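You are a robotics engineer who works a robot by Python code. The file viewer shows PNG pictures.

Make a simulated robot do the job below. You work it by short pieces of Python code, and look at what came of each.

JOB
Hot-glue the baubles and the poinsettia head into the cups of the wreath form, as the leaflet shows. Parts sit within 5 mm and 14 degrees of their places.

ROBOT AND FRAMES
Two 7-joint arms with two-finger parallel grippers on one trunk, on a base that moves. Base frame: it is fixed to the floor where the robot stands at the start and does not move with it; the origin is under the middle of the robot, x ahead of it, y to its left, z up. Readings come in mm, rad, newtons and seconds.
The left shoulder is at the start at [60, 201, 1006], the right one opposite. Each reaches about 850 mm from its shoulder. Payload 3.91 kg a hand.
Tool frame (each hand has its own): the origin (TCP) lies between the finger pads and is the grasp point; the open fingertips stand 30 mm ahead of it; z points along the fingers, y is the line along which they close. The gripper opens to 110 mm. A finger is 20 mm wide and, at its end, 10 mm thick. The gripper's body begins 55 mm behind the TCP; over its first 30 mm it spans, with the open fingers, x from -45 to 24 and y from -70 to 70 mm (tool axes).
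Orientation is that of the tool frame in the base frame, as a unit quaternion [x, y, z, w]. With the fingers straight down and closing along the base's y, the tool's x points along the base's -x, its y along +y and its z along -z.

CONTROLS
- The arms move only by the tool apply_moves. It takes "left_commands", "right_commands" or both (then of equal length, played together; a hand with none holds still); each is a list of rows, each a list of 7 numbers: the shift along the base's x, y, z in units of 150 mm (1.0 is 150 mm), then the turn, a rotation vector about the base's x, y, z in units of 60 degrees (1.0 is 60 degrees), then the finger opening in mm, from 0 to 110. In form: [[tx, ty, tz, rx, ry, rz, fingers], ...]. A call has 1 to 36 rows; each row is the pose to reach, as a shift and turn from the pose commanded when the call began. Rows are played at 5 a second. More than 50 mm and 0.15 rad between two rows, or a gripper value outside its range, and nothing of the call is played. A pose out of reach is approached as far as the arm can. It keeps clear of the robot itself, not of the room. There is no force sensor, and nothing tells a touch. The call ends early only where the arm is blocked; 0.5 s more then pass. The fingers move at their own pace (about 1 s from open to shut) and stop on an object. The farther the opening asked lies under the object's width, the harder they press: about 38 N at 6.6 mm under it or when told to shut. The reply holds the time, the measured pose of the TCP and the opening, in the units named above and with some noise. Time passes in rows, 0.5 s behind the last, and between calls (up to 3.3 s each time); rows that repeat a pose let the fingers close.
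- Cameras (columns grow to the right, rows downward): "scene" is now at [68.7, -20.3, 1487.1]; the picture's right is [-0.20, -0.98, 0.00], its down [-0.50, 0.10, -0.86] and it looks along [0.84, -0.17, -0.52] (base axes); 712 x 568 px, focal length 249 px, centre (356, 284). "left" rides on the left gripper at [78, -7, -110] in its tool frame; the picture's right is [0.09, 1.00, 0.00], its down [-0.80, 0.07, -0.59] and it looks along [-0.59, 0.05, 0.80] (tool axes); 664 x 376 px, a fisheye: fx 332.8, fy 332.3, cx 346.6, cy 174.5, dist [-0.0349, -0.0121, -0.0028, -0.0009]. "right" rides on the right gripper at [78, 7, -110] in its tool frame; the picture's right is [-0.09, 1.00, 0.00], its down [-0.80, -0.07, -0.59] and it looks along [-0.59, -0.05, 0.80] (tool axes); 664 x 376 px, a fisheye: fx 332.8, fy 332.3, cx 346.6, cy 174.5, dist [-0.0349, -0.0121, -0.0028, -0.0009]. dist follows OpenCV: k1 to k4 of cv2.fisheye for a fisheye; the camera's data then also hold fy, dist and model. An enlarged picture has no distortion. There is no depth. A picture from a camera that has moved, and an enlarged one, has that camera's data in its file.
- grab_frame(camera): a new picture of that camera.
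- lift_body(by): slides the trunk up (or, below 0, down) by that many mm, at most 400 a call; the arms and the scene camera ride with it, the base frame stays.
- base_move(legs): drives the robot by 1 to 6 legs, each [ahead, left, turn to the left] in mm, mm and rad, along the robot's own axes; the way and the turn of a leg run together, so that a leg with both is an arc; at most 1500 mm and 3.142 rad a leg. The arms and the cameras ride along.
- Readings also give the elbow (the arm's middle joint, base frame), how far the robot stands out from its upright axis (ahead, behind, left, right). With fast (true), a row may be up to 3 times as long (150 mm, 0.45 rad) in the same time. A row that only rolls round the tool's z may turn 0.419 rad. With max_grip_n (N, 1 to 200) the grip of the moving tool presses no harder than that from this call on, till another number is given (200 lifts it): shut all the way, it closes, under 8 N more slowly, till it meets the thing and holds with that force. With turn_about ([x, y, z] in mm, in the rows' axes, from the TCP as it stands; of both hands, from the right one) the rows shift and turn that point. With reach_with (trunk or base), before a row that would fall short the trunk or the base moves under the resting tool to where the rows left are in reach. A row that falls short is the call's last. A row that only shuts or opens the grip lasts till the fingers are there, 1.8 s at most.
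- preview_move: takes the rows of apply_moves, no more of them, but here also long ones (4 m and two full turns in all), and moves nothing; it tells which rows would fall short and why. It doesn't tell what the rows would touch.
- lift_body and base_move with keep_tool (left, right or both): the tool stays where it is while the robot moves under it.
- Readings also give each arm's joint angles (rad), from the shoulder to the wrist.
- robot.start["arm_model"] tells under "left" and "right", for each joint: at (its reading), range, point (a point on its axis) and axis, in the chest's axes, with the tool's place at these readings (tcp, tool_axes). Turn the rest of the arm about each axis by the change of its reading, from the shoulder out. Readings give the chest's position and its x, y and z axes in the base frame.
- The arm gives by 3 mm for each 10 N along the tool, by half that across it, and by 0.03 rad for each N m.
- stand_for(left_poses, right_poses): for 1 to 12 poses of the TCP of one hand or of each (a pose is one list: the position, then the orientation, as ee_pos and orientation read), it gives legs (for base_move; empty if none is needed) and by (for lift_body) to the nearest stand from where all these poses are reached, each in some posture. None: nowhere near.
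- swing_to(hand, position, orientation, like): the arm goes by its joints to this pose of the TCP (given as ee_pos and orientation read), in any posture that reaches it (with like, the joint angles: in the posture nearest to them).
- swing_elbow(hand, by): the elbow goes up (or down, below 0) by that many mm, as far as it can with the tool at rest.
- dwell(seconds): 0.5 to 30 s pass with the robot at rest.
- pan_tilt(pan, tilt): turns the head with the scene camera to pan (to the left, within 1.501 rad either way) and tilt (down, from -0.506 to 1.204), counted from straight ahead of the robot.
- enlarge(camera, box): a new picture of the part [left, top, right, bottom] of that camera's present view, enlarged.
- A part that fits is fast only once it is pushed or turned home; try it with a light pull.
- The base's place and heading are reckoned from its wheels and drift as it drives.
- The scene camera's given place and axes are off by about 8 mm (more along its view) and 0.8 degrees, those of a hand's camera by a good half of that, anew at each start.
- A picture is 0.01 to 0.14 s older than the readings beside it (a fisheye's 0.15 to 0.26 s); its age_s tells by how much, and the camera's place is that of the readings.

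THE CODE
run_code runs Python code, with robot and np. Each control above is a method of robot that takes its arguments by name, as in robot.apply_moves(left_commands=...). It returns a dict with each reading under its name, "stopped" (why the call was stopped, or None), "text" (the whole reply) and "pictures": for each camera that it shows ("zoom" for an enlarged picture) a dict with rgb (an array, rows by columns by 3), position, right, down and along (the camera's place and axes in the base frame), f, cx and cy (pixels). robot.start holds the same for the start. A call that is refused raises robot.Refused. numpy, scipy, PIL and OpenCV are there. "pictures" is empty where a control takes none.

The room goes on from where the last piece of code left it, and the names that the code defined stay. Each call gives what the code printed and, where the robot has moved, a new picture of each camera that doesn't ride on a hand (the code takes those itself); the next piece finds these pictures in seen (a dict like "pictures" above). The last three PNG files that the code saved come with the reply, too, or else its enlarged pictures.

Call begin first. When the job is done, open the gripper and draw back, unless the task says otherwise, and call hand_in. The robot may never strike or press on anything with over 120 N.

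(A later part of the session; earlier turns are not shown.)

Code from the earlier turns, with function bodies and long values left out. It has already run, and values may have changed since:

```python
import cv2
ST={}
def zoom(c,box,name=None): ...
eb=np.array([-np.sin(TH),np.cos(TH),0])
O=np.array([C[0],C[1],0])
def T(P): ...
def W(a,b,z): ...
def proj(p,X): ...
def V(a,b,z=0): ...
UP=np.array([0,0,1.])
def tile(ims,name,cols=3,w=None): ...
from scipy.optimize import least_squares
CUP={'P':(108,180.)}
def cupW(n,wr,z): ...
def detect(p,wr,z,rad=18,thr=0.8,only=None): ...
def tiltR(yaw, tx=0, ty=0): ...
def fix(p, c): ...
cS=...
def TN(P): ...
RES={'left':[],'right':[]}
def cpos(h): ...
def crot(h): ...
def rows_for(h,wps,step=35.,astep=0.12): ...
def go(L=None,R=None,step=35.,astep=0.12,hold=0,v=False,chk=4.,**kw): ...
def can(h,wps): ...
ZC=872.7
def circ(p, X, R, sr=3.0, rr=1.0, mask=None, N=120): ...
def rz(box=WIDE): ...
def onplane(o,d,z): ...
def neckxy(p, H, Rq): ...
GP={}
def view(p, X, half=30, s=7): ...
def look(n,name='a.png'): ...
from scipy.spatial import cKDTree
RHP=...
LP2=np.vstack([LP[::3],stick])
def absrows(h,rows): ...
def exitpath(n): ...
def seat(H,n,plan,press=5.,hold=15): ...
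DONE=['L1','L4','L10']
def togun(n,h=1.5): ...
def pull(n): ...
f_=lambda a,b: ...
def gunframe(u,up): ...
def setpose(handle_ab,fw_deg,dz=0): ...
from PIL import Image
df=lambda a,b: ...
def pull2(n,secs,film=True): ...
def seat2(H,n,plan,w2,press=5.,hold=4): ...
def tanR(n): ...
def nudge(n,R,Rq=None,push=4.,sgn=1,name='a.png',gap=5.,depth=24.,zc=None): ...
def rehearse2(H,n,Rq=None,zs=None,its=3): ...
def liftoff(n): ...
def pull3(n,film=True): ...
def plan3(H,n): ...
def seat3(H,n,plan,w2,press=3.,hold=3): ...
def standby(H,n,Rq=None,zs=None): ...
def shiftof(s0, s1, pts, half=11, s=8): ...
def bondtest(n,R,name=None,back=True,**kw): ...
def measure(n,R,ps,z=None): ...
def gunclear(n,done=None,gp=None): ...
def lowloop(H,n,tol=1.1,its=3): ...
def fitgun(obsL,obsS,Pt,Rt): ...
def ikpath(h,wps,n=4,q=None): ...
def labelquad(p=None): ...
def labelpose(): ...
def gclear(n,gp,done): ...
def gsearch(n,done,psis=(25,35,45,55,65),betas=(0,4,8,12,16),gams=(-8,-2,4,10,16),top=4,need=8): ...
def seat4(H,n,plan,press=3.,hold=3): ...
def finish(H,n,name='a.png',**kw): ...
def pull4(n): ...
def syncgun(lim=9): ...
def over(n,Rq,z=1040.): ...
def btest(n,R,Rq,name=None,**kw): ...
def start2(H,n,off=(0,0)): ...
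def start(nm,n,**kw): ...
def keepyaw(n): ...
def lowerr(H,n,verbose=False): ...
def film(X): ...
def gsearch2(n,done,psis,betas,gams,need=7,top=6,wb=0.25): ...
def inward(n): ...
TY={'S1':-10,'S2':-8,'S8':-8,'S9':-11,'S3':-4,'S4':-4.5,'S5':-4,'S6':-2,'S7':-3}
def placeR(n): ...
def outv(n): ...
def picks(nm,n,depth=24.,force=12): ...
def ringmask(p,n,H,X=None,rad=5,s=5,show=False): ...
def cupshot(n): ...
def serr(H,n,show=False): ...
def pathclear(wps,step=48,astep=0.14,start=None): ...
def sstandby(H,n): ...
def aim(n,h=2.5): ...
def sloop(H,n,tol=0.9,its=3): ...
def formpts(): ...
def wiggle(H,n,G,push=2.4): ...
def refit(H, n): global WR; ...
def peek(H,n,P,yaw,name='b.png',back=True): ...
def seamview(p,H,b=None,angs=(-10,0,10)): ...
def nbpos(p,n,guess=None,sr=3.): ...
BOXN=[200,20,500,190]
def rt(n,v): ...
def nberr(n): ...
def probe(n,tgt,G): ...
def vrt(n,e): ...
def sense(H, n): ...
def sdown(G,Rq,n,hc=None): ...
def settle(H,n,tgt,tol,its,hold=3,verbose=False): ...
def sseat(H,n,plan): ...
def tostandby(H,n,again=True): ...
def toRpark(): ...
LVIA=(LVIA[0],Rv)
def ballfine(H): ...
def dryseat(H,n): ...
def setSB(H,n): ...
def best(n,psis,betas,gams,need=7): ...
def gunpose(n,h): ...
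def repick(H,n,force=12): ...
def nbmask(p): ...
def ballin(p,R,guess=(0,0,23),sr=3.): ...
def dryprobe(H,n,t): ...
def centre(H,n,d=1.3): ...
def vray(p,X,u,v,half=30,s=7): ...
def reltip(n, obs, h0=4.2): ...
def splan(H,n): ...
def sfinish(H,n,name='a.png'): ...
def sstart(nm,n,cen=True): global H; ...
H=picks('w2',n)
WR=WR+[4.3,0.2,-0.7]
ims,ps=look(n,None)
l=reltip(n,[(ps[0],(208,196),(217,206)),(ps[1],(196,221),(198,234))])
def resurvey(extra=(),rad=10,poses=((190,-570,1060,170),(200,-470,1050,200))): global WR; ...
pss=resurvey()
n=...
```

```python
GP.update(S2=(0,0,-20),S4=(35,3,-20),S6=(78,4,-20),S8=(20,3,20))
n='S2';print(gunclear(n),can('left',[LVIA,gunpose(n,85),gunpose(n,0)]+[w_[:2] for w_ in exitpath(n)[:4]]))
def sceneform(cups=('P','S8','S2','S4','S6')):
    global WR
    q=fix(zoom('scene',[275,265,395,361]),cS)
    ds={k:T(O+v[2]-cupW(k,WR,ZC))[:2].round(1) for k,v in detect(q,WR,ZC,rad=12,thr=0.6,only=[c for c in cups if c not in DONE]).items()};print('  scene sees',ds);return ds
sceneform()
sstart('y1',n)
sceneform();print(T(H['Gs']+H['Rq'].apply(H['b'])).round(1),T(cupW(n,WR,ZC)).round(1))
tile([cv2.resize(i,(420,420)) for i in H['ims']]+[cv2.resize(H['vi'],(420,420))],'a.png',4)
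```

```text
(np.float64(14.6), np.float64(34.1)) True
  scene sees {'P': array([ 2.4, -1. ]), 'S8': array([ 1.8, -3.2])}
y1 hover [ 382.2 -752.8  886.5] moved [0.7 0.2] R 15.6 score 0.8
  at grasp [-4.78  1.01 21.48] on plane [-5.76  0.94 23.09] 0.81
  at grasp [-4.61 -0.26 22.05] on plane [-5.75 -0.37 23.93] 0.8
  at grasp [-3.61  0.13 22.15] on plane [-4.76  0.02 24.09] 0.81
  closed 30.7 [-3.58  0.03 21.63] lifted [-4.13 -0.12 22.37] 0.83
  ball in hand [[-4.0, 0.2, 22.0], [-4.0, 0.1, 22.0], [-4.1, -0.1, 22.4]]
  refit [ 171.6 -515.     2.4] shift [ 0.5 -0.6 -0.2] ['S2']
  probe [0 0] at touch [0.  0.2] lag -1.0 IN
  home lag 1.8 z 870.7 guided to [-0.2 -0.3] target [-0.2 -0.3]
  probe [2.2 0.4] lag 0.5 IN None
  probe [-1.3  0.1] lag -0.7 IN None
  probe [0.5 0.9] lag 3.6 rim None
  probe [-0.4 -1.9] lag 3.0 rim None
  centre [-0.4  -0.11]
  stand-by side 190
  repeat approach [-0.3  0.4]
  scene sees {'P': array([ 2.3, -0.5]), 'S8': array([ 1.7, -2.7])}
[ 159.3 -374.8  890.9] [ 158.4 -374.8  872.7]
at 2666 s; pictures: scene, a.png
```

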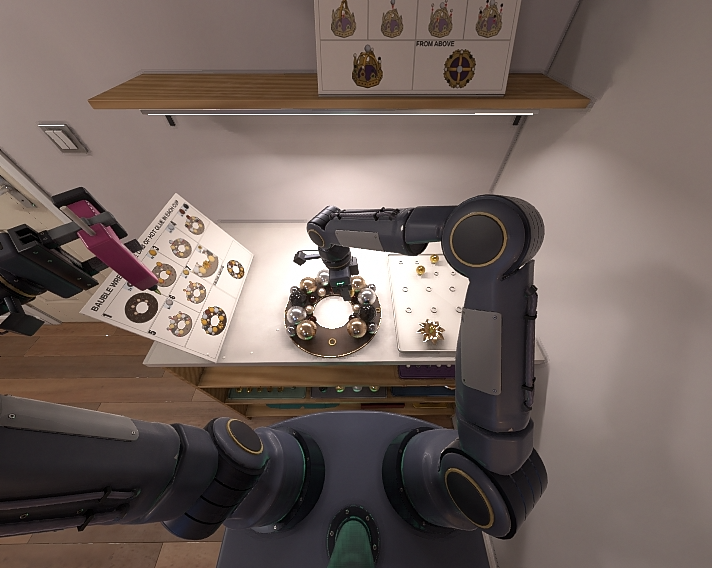

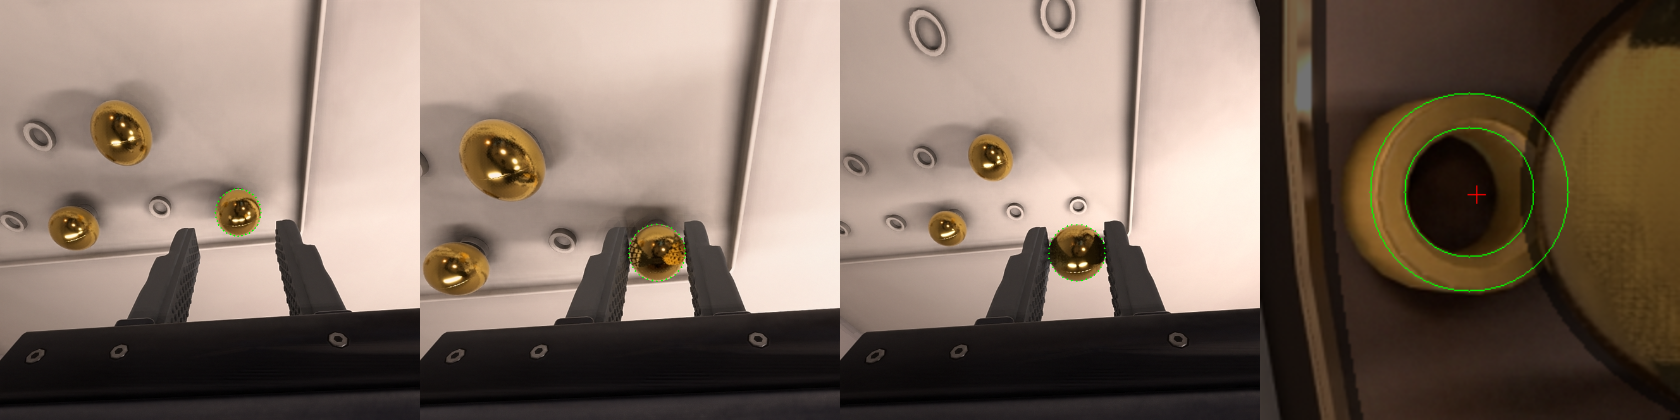

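```python
def rehearse(H,n,k=1):
    Rq=H['Rq']
    for i in range(k):
        G=H['Gs'];go(R=sdown(G,Rq,n),step=48,astep=0.14,hold=1,chk=12)
        e=settle(H,n,H['tgt'],0.8,2,hold=2,verbose=True);G=H['Gs']
        go(R=([(G+UP*7,Rq,None,11)] if H['hc']>12 else [])+[(G+UP*1.0,Rq,None,2.9)],chk=12,hold=1);lag=RES['right'][-1][2];print('  rehearsal lag',round(lag,1),'IN' if lag<2.2 else 'RIM')
        go(R=[(G+UP*H['hc'],Rq,None,3)],hold=1,chk=9);print('  after',sense(H,n).round(1));tostandby(H,n,again=False)
H['tgt']=np.array([0.1,-0.4]);rehearse(H,n,2)
```

```text
low t 2668.3 [-2.9  0. ]
   low t 2669.0 [2.8 0.2]
  rehearsal lag -0.1 IN
  after [ 2.3 -0.8]
   low t 2676.6 [ 1.1 -0.4]
   low t 2677.2 [ 0.3 -0.3]
  rehearsal lag -0.6 IN
  after [-0.1 -0.1]
at 2682 s; pictures: scene, 3253_zoom.png, 3255_zoom.png, 3258_zoom.png
```

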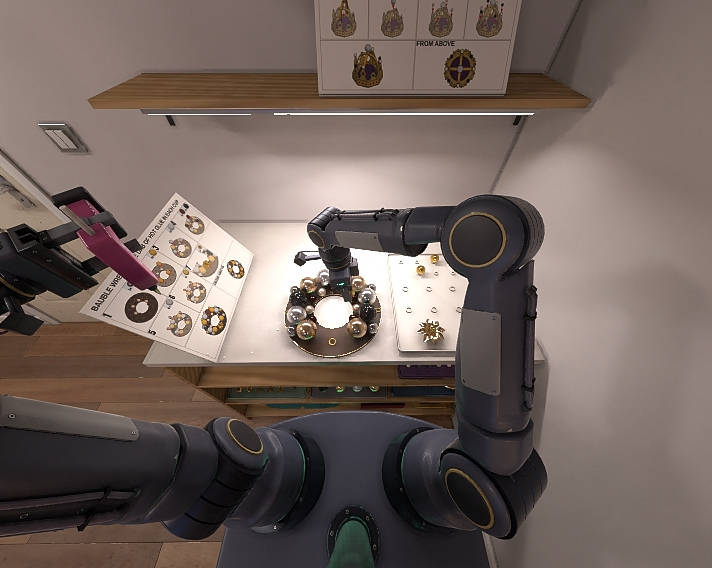

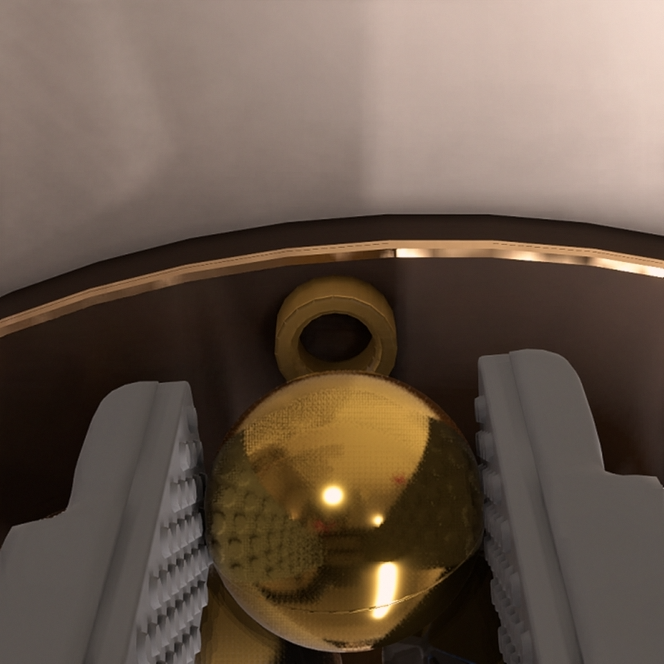

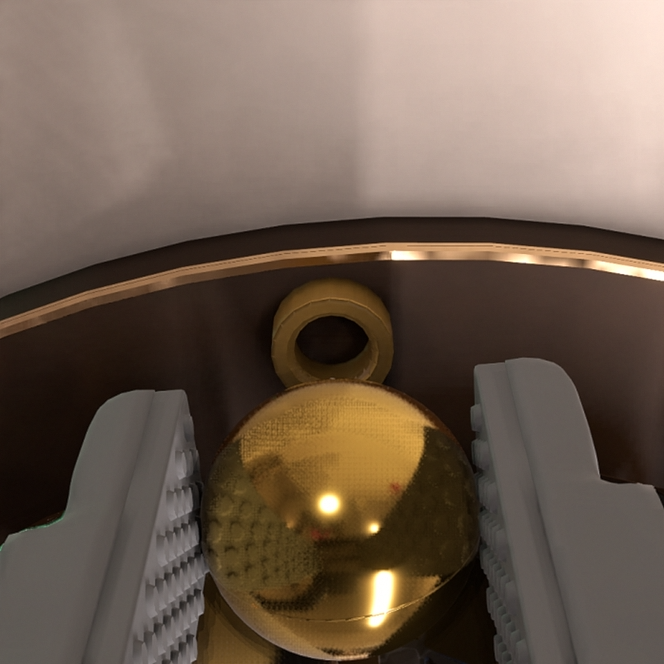

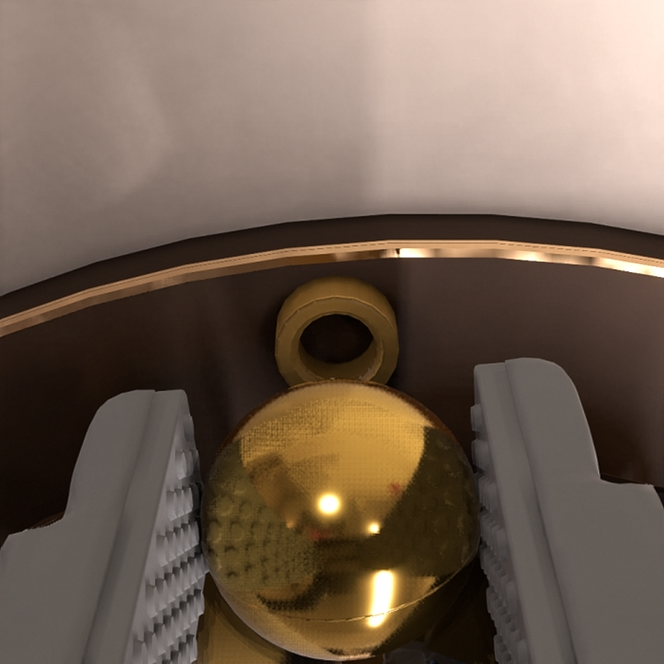

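```python
def settle(H,n,tgt,tol,its,hold=3,verbose=False):
    G,Rq=H['Gs'],H['Rq']
    for it in range(its):
        e=sense(H,n)-tgt
        if verbose: print('   low t',ST['time_s'],e.round(1))
        if verbose and it==0 and np.hypot(*e)>1.3:
            e=sense(H,n)-tgt;print('   again',e.round(1))
        if np.hypot(*e)<tol: break
        assert np.hypot(*e)<7
        if it==its-1: G=G-vrt(n,e)*0.6;break
        G=G-vrt(n,e)*(0.85 if verbose else 1);go(R=[(G+UP*H['hc'],Rq)],chk=9,hold=hold)
    H['Gs']=G;return e
rehearse(H,n,1)
ps=aim(n,3.2)
```

```text
low t 2684.4 [-1.3 -0.1]
   again [-1.1 -0.1]
   low t 2685.0 [ 0.7 -0.5]
  rehearsal lag 0.6 IN
  after [2.  0.2]
  gun tip [ 55.6 114.6   1.6] ang 10.3 h [14.84 14.61] grip 58.0
  gun clearance (np.float64(14.7), np.float64(34.6)) (np.float64(18.0), np.float64(41.4)) (np.float64(20.4), np.float64(36.5))
  gun tip [ 55.  115.    2.1] ang 10.2 h [14.74 14.62] grip 58.0
at 2696 s; pictures: scene, b.png
```

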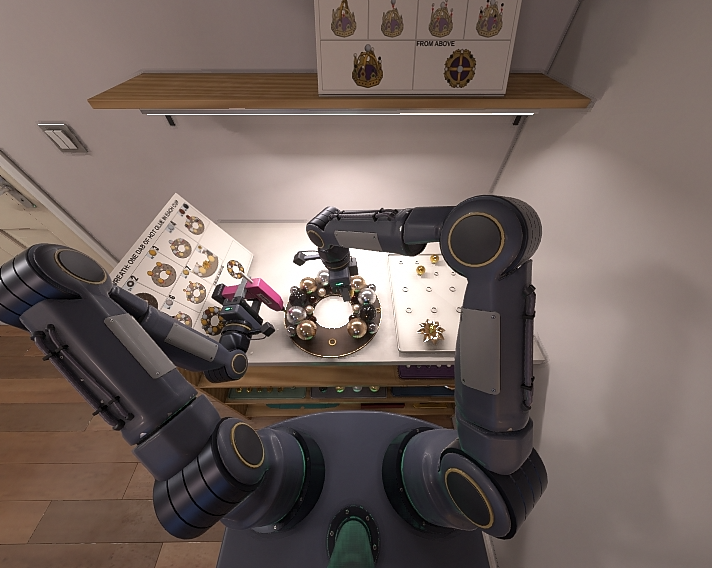

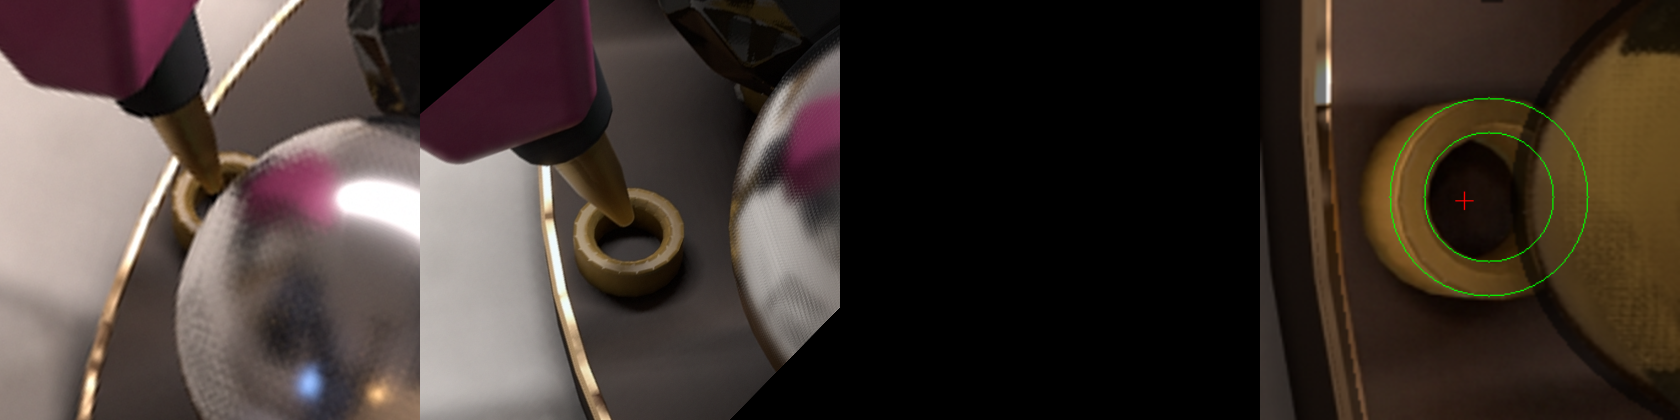

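```python
l=reltip(n,[(ps[0],(215,190),(229,202)),(ps[1],(204,222),(209,230))])
go(L=[(cpos('left')-l*[1,1,0]*0.85,None)],hold=4)
ims,ps=look(n,None);tile(ims[:2],'b.png',2)
```

```text
tip [-2.1  1.1  4.5] at rim [-2.1 -0.5] lands [-2.1 -2.9] res 0.2
at 2697 s; pictures: scene, b.png
```

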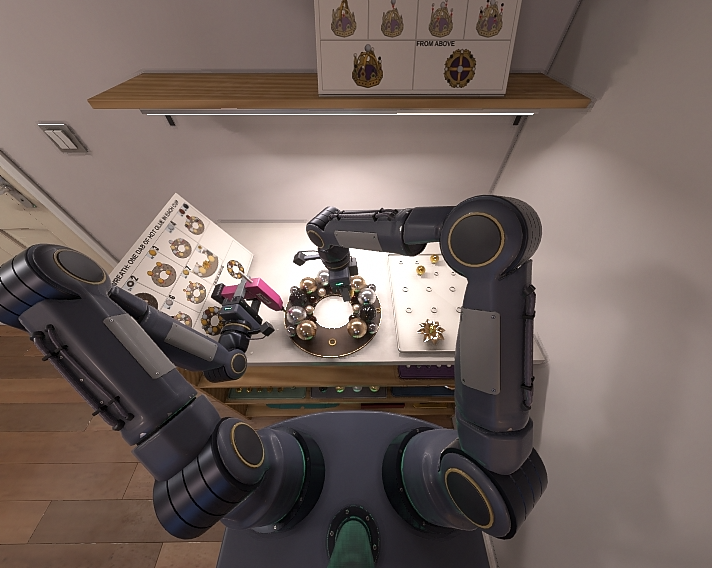

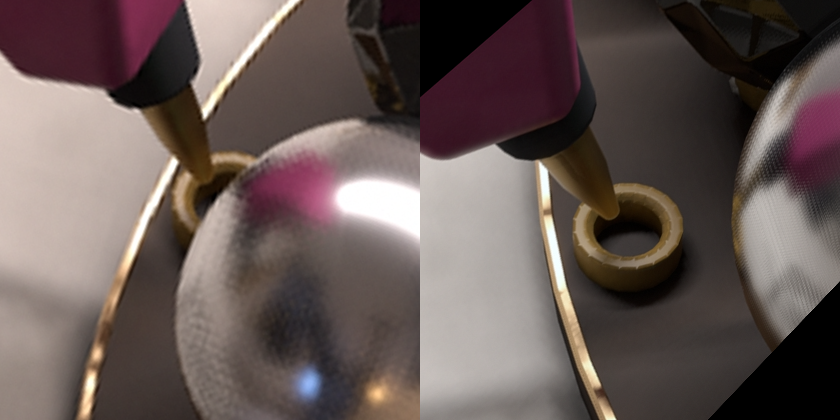

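```python
l=reltip(n,[(ps[0],(205,179),(229,202)),(ps[1],(190,216),(208,226))])
assert np.linalg.norm(l[:2])<1.8
sfinish(H,n)
```

```text
tip [-1.4  3.   4.7] at rim [-1.4  1.3] lands [-1.4 -1.1] res 0.4
  rows 18 delay 9
  pull: t0 2697.3 squeezed 54.7 asked 57.9 got 58.7 snug 57.9 t 2699.6
   low t 2703.6 [-0.2  1.5]
   again [-0.2  1.5]
   low t 2704.2 [ 1.  -0.8]
  seat t 2705.6 lag 2.2 HOME
  press lag 3.1 left grip 57.9
  released, moved [-0.3  0.  -1.2]
  BOND TEST S2 [[0.2, 0.4, 0.5, 0.8, 0.8, 0.9, 1.5, 2.1, 2.1, 3.2], [0.3, 0.6, 0.7, 0.8, 1.1, 1.2, 1.4, 2.0, 2.6, 2.8]]
  gun tip [ 55.8 114.5   2.2] ang 10.4 h [14.85 14.61] grip 57.9
at 2748 s; pictures: scene, a.png
```

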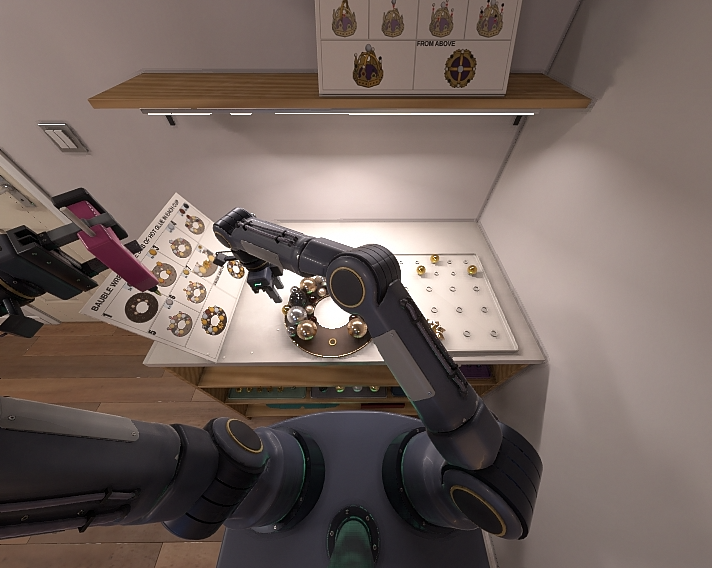

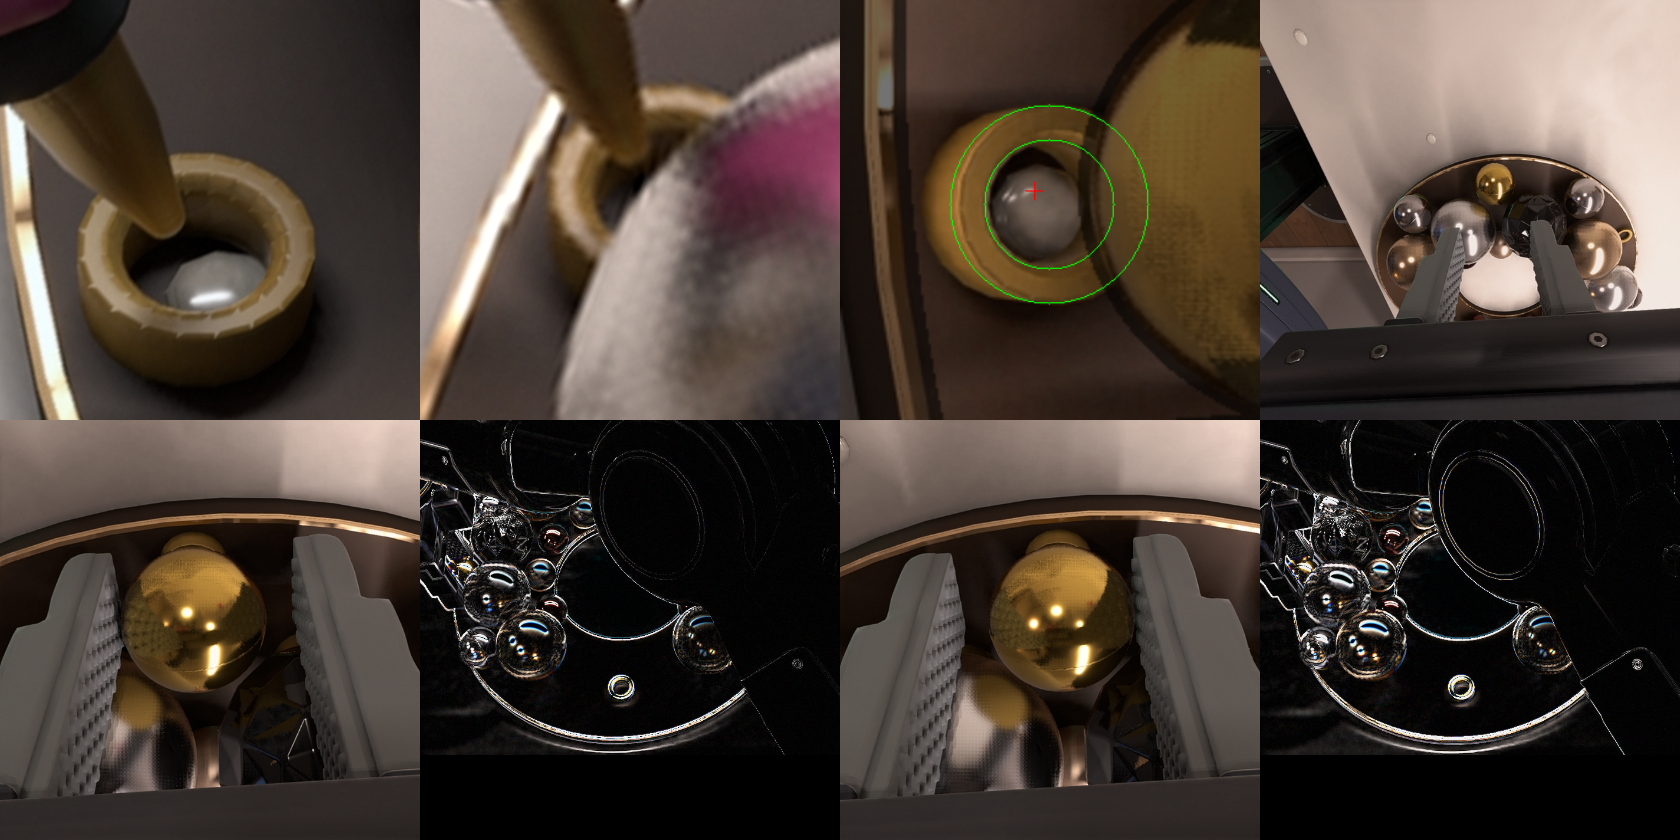

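```python
n='S4';pss=resurvey();print(gunclear(n),can('left',[LVIA,gunpose(n,85),gunpose(n,0)]+[w_[:2] for w_ in exitpath(n)[:4]]))
sceneform()
sstart('y3',n)
sceneform();print(T(H['Gs']+H['Rq'].apply(H['b'])).round(1),T(cupW(n,WR,ZC)).round(1))
tile([cv2.resize(i,(420,420)) for i in H['ims']]+[cv2.resize(H['vi'],(420,420))],'a.png',4)
```

```text
[('P', [-0.5, -0.2]), ('P', [-0.9, 0.0]), ('L10', [-1.2, -0.4]), ('L2', [-1.8, 0.8]), ('L8', [-0.7, 0.3])]
  resurvey [ 170.6 -514.6    2.6] shift [-1.   0.3  0.2] rms 0.24
(np.float64(13.0), np.float64(35.1)) True
  scene sees {'P': array([ 2.8, -1. ]), 'S8': array([ 2.1, -3.3])}
y3 hover [ 327.7 -814.1  886.5] moved [ 1.7 -1.4] R 15.65 score 0.79
  at grasp [ 7.61  0.07 23.41] on plane [ 7.47  0.06 23.69] 0.83
  at grasp [ 5.63  0.04 22.9 ] on plane [ 5.13 -0.01 23.87] 0.84
  closed 30.7 [ 5.63  0.04 22.9 ] lifted [ 5.13 -0.01 23.66] 0.79
  ball in hand [[5.4, 0.2, 22.8], [5.5, 0.1, 22.8], [5.0, -0.1, 24.1]]
  refit: no cups
  neighbours [[-34.5, 29.6], [-34.4, -31.4]]
  probe [0 0] at touch [0.6 0.1] lag 4.0 rim
  probe [-1.2 -1.2] at touch [-1. -1.] lag 0.1 IN
  home lag 2.4 z 871.4 guided to [-2.2 -0.9] target [-2.4 -0.9]
  probe [-1.3 -1.4] lag -1.5 IN [-1.6 -0.7]
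     neighbours disagree [[-3.0, -0.3], [-3.8, -1.6]]
  probe [-3.4 -1. ] lag -0.6 IN [-2.3 -0.8]
     neighbours disagree [[-2.7, 1.3], [-4.7, -5.2]]
     neighbours disagree [[-0.7, 3.8], [-1.3, 2.3]]
     neighbours disagree [[-2.0, 1.7], [-1.9, 0.4]]
     neighbours disagree [[-1.5, 1.7], [-1.5, -0.1]]
  probe [-2.  1.] lag -1.0 IN [-1.5  0.8]
     neighbours disagree [[-2.0, 2.0], [-2.7, 0.6]]
     neighbours disagree [[-1.7, -2.0], [-2.3, -3.3]]
  probe [-2.2 -2. ] lag 3.8 rim None
  centre [-1.98 -0.25]
  stand-by side 150
  repeat approach [ 1.3 -0.5]
  scene sees {'P': array([ 2.1, -1.8]), 'S8': array([ 1.2, -4.3])}
[ 286.9 -439.2  890.9] [ 287.9 -436.7  872.7]
at 2808 s; pictures: scene, a.png
```

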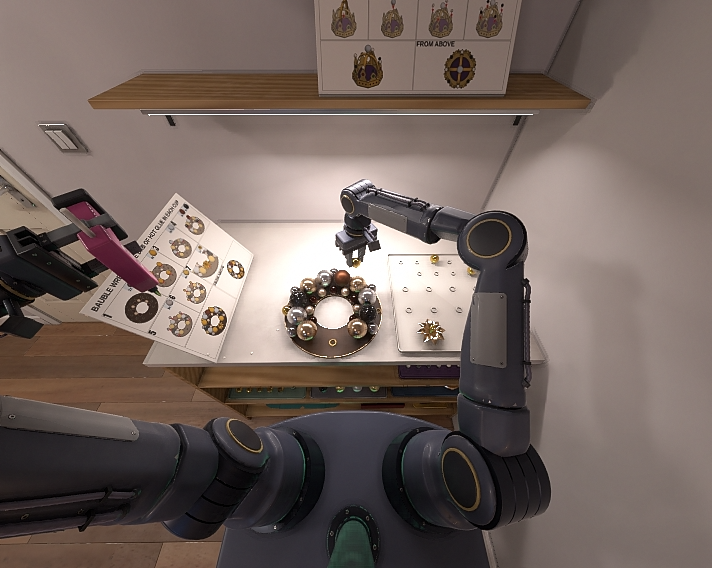

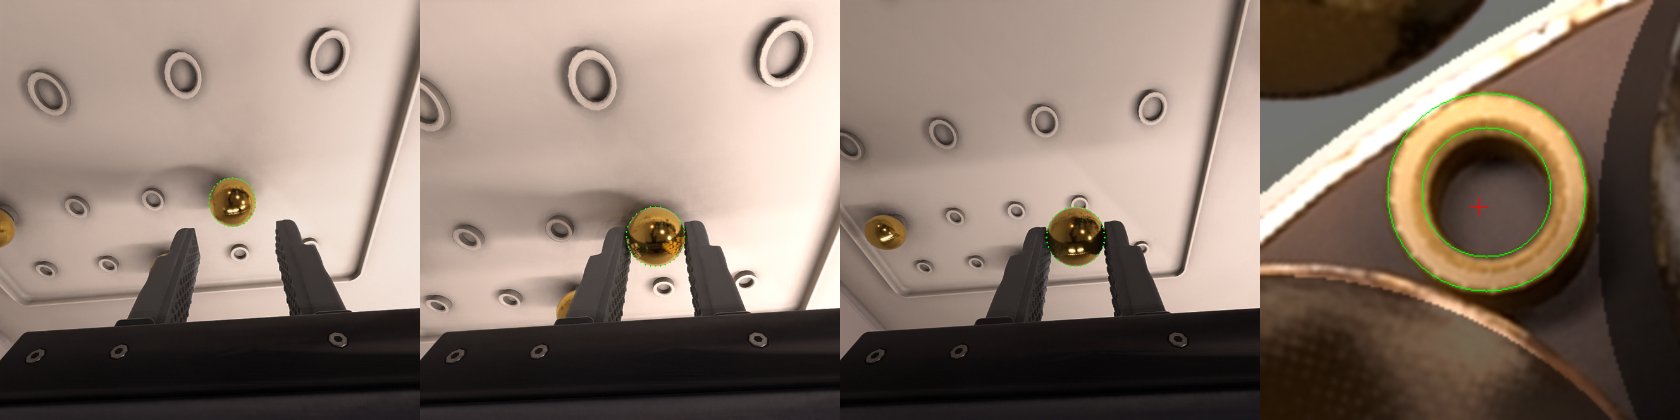

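```python
def sense(H,n):
    # neck's error in (outward, along) at the checking height
    if H['mode']=='nb':
        p=rz(BOXN);N=neckxy(p,H,None);g=N*[1,1,0]-vrt(n,H.get('tgt',np.zeros(2)))+H['rel']
        Y=nbpos(p,n,guess=g,sr=4.);es=np.array([rt(n,N-q_) for q_ in Y-H['rel']])
        if np.ptp(es,axis=0).max()>1.7: print('     neighbours disagree',es.tolist())
        return es.mean(0)
    e,sc,vis,vi,dm=serr(H,n,True);H['vi']=vi
    if sc<0.65: print('     weak ring',round(sc,2))
    return rt(n,V(e[0],e[1]))
print(H['rel'])
WR=WR+[-0.6,-0.9,0]
rehearse(H,n,2)
ps=aim(n,3.2)
```

```text
[[-38.62637646 -23.89235738 902.        ]
 [ 19.53223946 -42.25470354 902.        ]]
   low t 2810.2 [0.6 0.2]
  rehearsal lag -0.3 IN
  after [-3.6 -0.6]
   low t 2816.3 [-0.3  0.2]
  rehearsal lag 1.0 IN
  after [-2.8  0.6]
  gun tip [ 55.8 114.5   2.3] ang 10.5 h [14.83 14.57] grip 57.9
  gun clearance (np.float64(13.0), np.float64(35.9)) (np.float64(16.6), np.float64(42.7)) (np.float64(18.5), np.float64(38.8))
  gun tip [ 54.6 114.9   2.3] ang 10.0 h [14.63 14.61] grip 57.6
at 2826 s; pictures: scene, b.png
```

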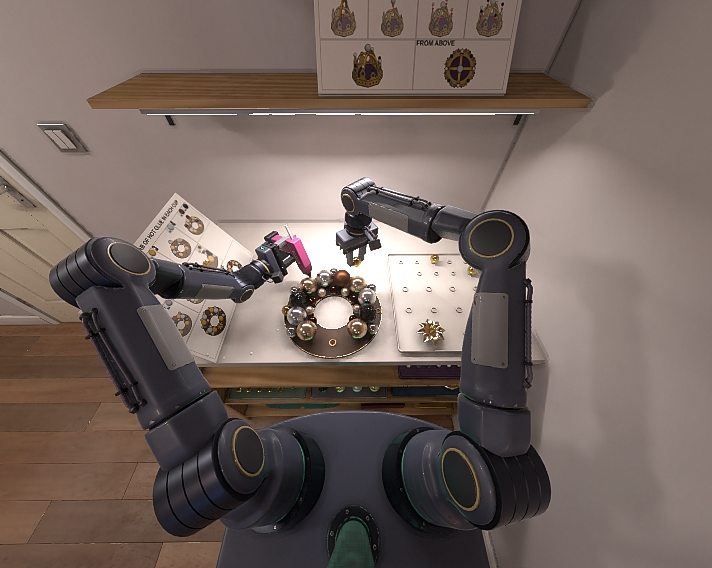

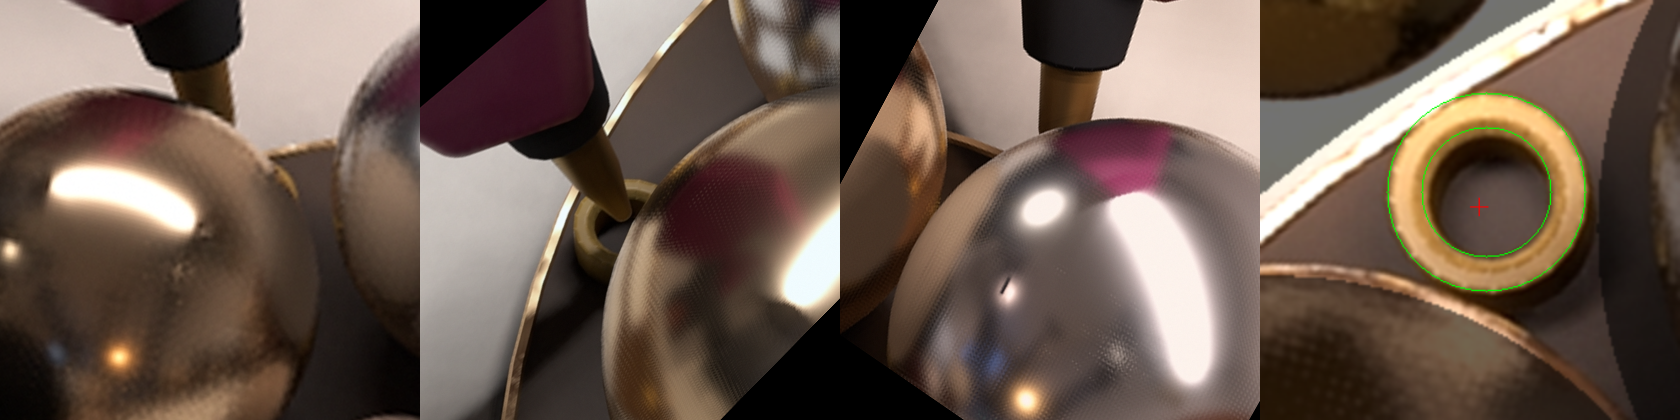

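```python
gp=cpos('left')+crot('left').apply(LP2);opts=[]
for P_,y_ in [(W(350,-540,1030),180),(W(345,-545,1020),195),(W(340,-540,1010),190),(W(330,-530,1010),200),(W(320,-540,1020),190)]:
    Rk=tiltR(y_,0,TY.get(n,0));c=min(cKDTree(x[0]+x[1].apply(RHP)).query(gp)[0].min() for x in absrows('right',rows_for('right',[(P_,Rk)],20,0.1)[0]))
    ok=can('right',[(P_,Rk)]);print(T(P_),y_,round(c),ok,T(P_+Rk.apply([78,7,-110])).round(0))
    if ok and c>50: opts.append((P_,y_))
PK=opts[0];z=peek(H,n,*PK,name=None);tile([view(z,cupW(n,WR,ZC)),view(ps[1],cupW(n,WR,ZC))],'b.png',2)
```

```text
[ 350. -540. 1030.] 180 65 True [ 264. -533. 1134.]
[ 345. -545. 1020.] 195 65 True [ 260. -561. 1124.]
[ 340. -540. 1010.] 190 57 True [ 254. -548. 1114.]
[ 330. -530. 1010.] 200 44 True [ 246. -553. 1114.]
[ 320. -540. 1020.] 190 56 True [ 234. -548. 1124.]
  peek clearance 65
at 2829 s; pictures: scene, b.png
```

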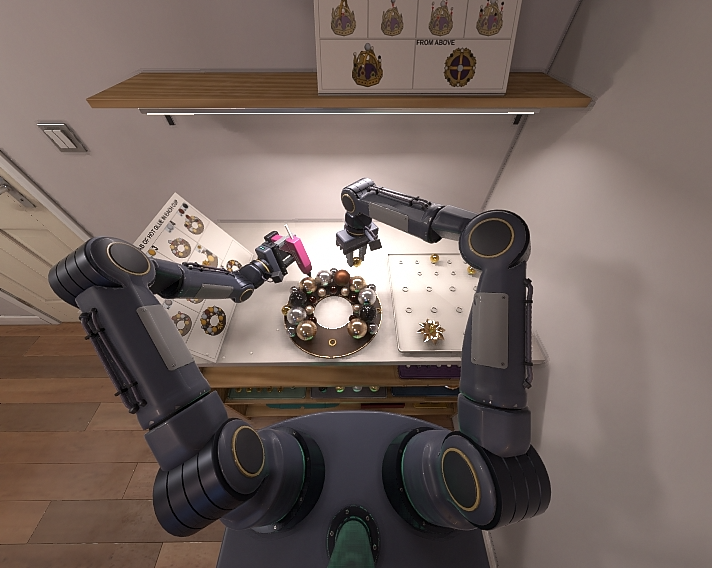

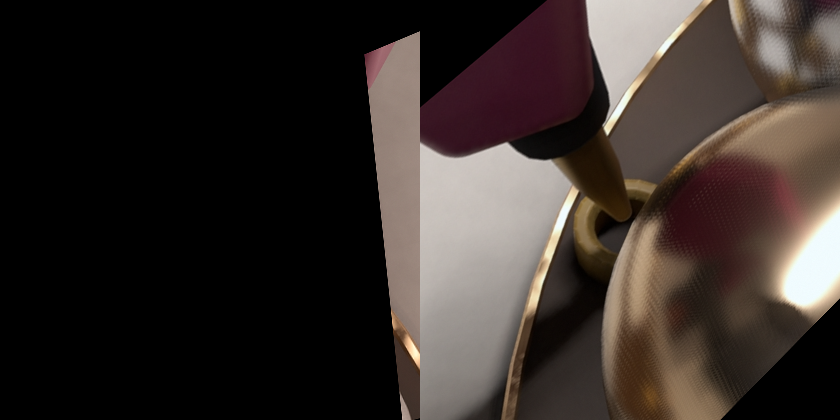

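```python
for P_,y_ in [(W(350,-525,1025),207),(W(345,-530,1025),205),(W(345,-545,1020),200)]:
    Rk=tiltR(y_,0,TY.get(n,0));c=min(cKDTree(x[0]+x[1].apply(RHP)).query(gp)[0].min() for x in absrows('right',rows_for('right',[(P_,Rk)],20,0.1)[0]))
    ok=can('right',[(P_,Rk)]);print(T(P_),y_,round(c),ok,T(P_+Rk.apply([78,7,-110])).round(0))
    if ok and c>48: break
PK=(P_,y_);z=peek(H,n,*PK,name=None);tile([view(z,cupW(n,WR,ZC)),view(ps[1],cupW(n,WR,ZC))],'b.png',2)
```

```text
[ 350. -525. 1025.] 207 48 True [ 270. -558. 1129.]
  peek clearance 48
at 2832 s; pictures: scene, b.png
```

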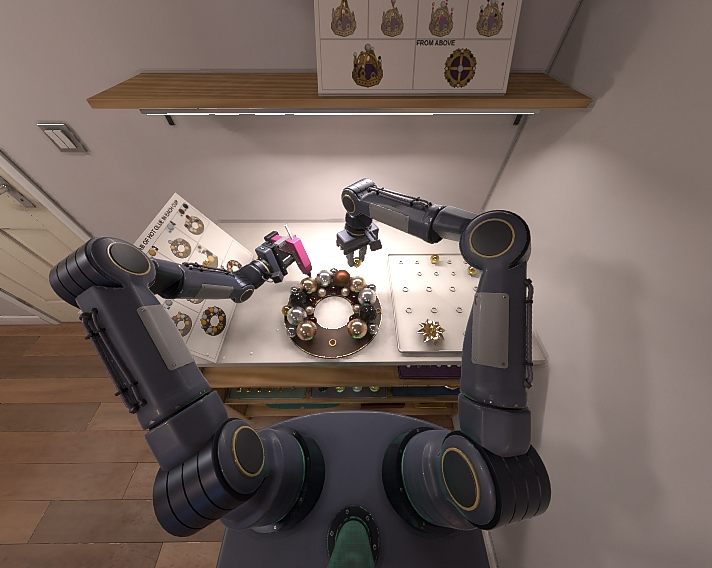

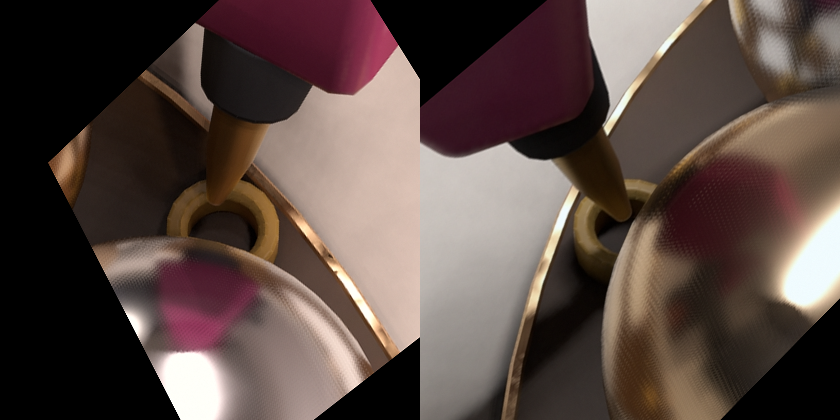

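```python
l=reltip(n,[(z,(216,202),(223,227)),(ps[1],(202,218),(209,222))])
go(L=[(cpos('left')-l*[1,1,0]*0.9,None)],hold=4)
z=peek(H,n,PK[0]-eb*4,PK[1],name=None);ims,ps=look(n,None);tile([view(z,cupW(n,WR,ZC)),ims[1]],'b.png',2)
```

```text
tip [-0.9  2.2  3.8] at rim [-1.8  1.2] lands [-3.5 -0.6] res 0.1
  peek clearance 51
at 2836 s; pictures: scene, b.png
```

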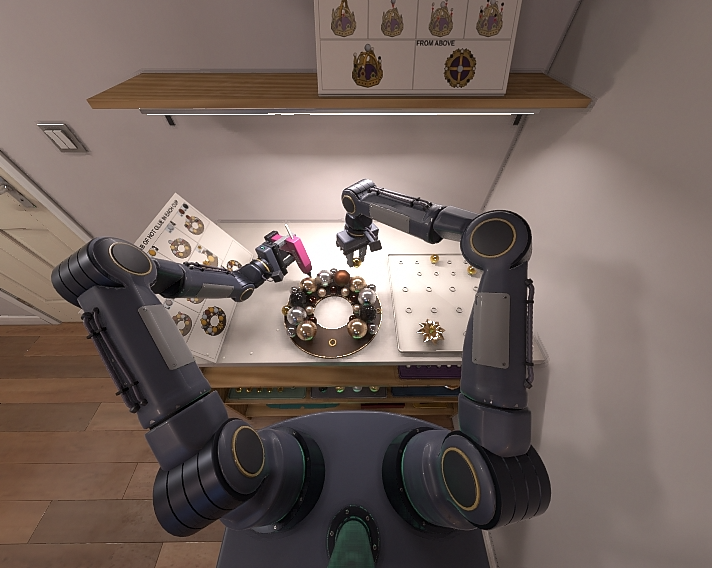

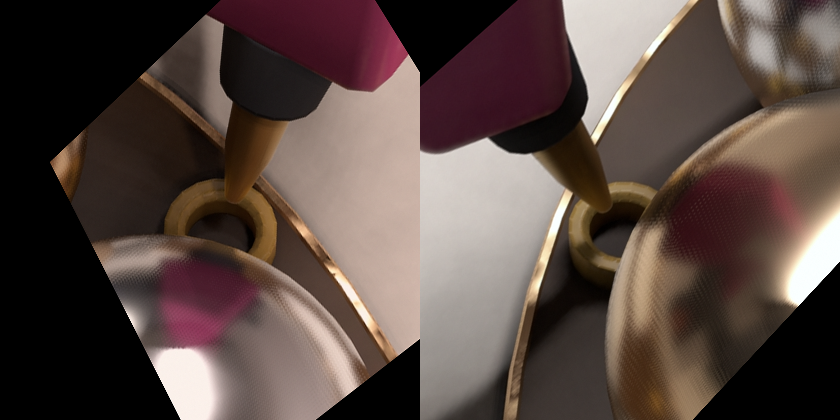

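```python
l=reltip(n,[(z,(233,200),(221,227)),(ps[1],(184,210),(204,224))])
assert np.linalg.norm(l[:2])<1.8
sfinish(H,n)
```

```text
tip [1.8 2.3 3.7] at rim [0.8 1.3] lands [-0.8 -0.5] res 0.1
  rows 12 delay 4
  pull: t0 2835.8 squeezed 54.3 asked 57.5 got 58.6 snug 57.7 t 2838.2
   low t 2841.1 [-0.1  0.8]
  seat t 2842.2 lag 1.8 HOME
  press lag 2.8 left grip 57.8
  released, moved [ 1.  -0.4 -2. ]
  BOND TEST S4 [[1.0, 1.0, 1.2, 1.3, 1.3, 1.5, 1.6, 1.7, 1.7], [0.1, 0.5, 0.8, 1.1, 1.3, 1.4, 1.5, 1.6, 1.7]]
  gun tip [ 55.5 114.4   2.3] ang 10.3 h [14.79 14.55] grip 57.8
at 2885 s; pictures: scene, a.png
```

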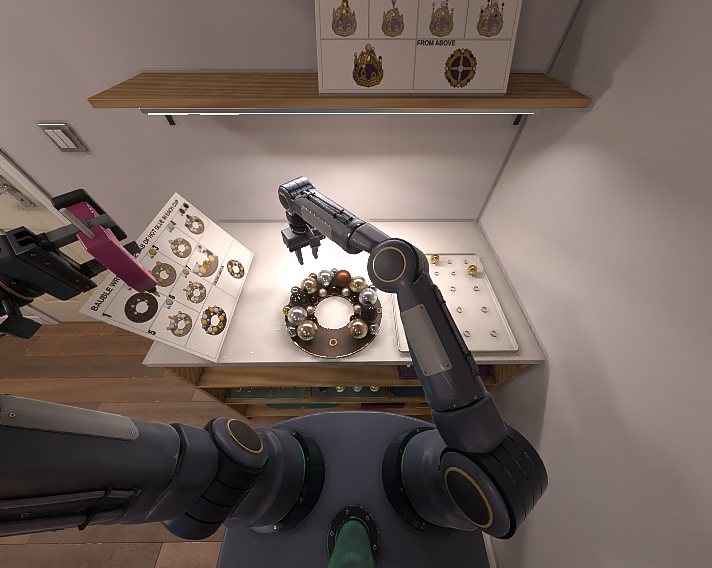

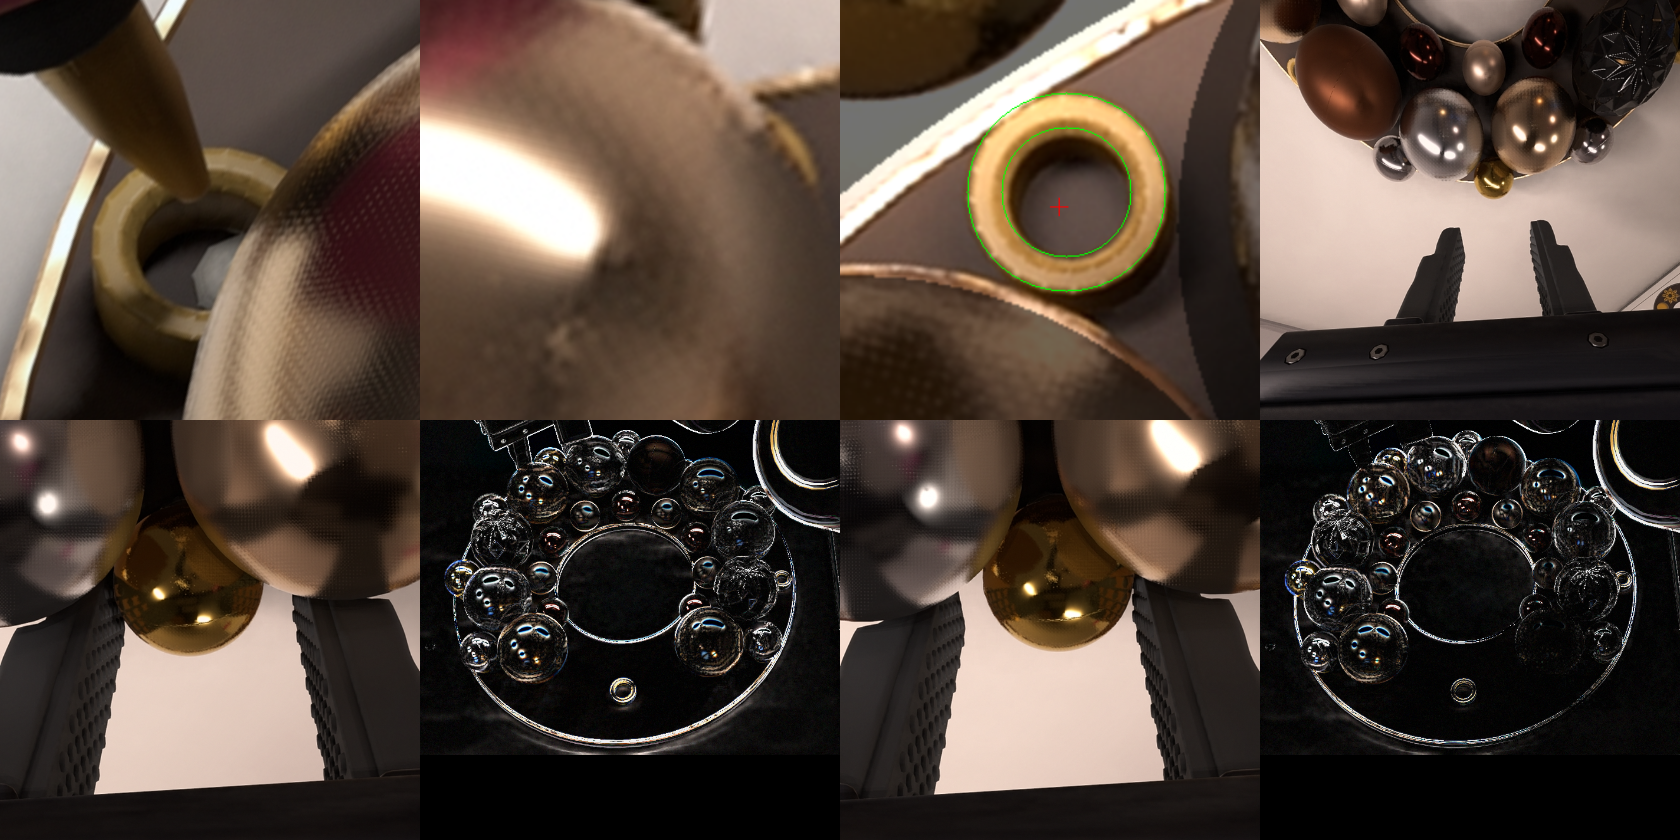

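```python
n='S6';pss=resurvey();print(gunclear(n),can('left',[LVIA,gunpose(n,85),gunpose(n,0)]+[w_[:2] for w_ in exitpath(n)[:4]]))
s0=sceneform()
sstart('y4',n)
s1=sceneform();print(T(H['Gs']+H['Rq'].apply(H['b'])).round(1),T(cupW(n,WR,ZC)).round(1))
tile([cv2.resize(i,(420,420)) for i in H['ims']]+[cv2.resize(H['vi'],(420,420))],'a.png',4)
```

```text
[('P', [0.5, -0.8]), ('P', [-0.5, -1.3]), ('L10', [-0.8, -1.3]), ('L2', [-0.2, -0.8]), ('L8', [-1.1, -2.1])]
  resurvey [ 169.8 -517.1    2.3] shift [-0.2 -1.6 -0.3] rms 0.3
no reach: left hand would fall short: row 2, 3, 4, 5, 6, 7 (row 2: the arm would meet the other arm; short by 270.0 mm and 0.454 rad; another posture of the arm reaches t
(np.float64(10.8), np.float64(137.4)) False
  scene sees {'P': array([ 1.8, -0.7]), 'S8': array([ 1. , -3.1])}
y4 hover [ 328.3 -993.7  886.5] moved [ 1.4 -2.9] R 15.6 score 0.78
  at grasp [ 5.83  0.81 23.04] on plane [ 5.3   0.76 24.07] 0.79
  at grasp [ 5.9  -0.29 23.53] on plane [ 5.73 -0.31 23.87] 0.79
  closed 30.6 [ 5.99  0.02 23.09] lifted [ 5.65 -0.01 23.42] 0.79
  ball in hand [[6.2, 0.2, 22.2], [6.0, 0.1, 22.6], [5.7, -0.1, 23.4]]
  refit [ 169.7 -518.     2. ] shift [-0.1 -0.8 -0.3] ['S6']
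  neighbours [[-35.3, 28.9], [-35.0, -28.1]]
  probe [0 0] at touch [-0.7  0.3] lag -1.4 IN
  home lag 1.7 z 870.8 guided to [-0.4 -0.8] target [-0.3 -1.1]
  probe [ 1.8 -1.5] lag 3.7 rim None
  probe [-1.7 -0.8] lag 0.7 IN [-1.8 -1.1]
  probe [-0.2  0.8] lag 2.6 rim None
  probe [ 0.  -1.9] lag 2.8 rim None
  centre [-1.58 -1.03]
  stand-by side 160
  repeat approach [-0.3  0.2]
  scene sees {'P': array([1.6, 0.2])}
[ 290.5 -585.7  890.9] [ 292.8 -586.3  872.7]
at 2944 s; pictures: scene, a.png
```

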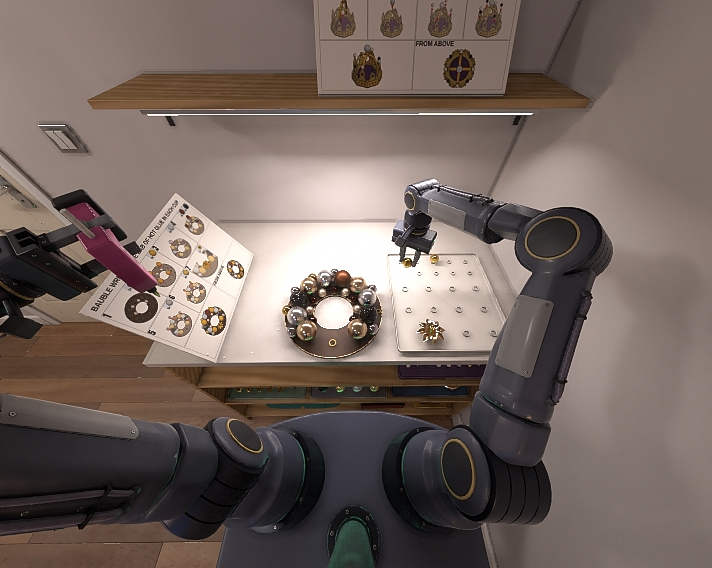

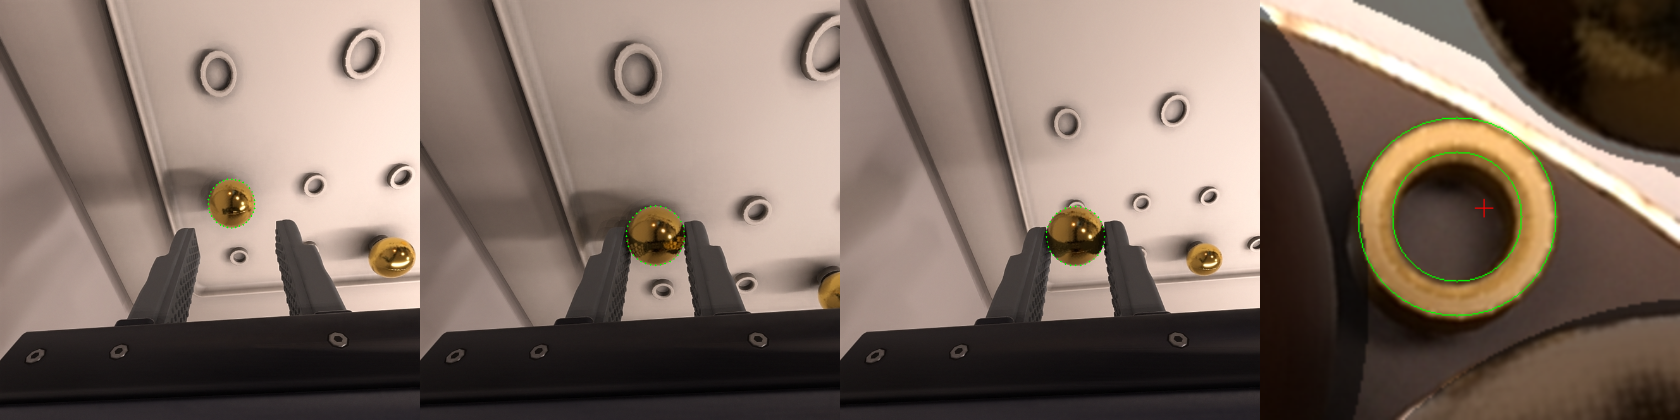

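```python
H['tgt']=np.array([-1.35,-0.75]);rehearse(H,n,2)
print(can('left',[LVIA,gunpose(n,85),gunpose(n,0)]+[w_[:2] for w_ in exitpath(n)[:4]]))
ps=aim(n,3.2)
```

```text
neighbours disagree [[-1.6, 1.3], [-1.3, -0.6]]
   low t 2946.5 [-0.1  1.1]
   low t 2947.1 [-1.   0.3]
  rehearsal lag 0.2 IN
  after [-1.2 -1. ]
   low t 2953.0 [ 1.1 -0.1]
   low t 2953.7 [-0.3 -0.2]
  rehearsal lag -0.1 IN
  after [-1.8 -1.2]
True
  gun tip [ 55.6 114.4   2.3] ang 10.3 h [14.8  14.55] grip 57.8
  gun clearance (np.float64(10.8), np.float64(138.8)) (np.float64(14.6), np.float64(53.3)) (np.float64(15.5), np.float64(53.1))
  gun tip [ 54.2 114.8   1.9] ang 9.7 h [14.82 14.75] grip 57.8
at 2965 s; pictures: scene, b.png
```

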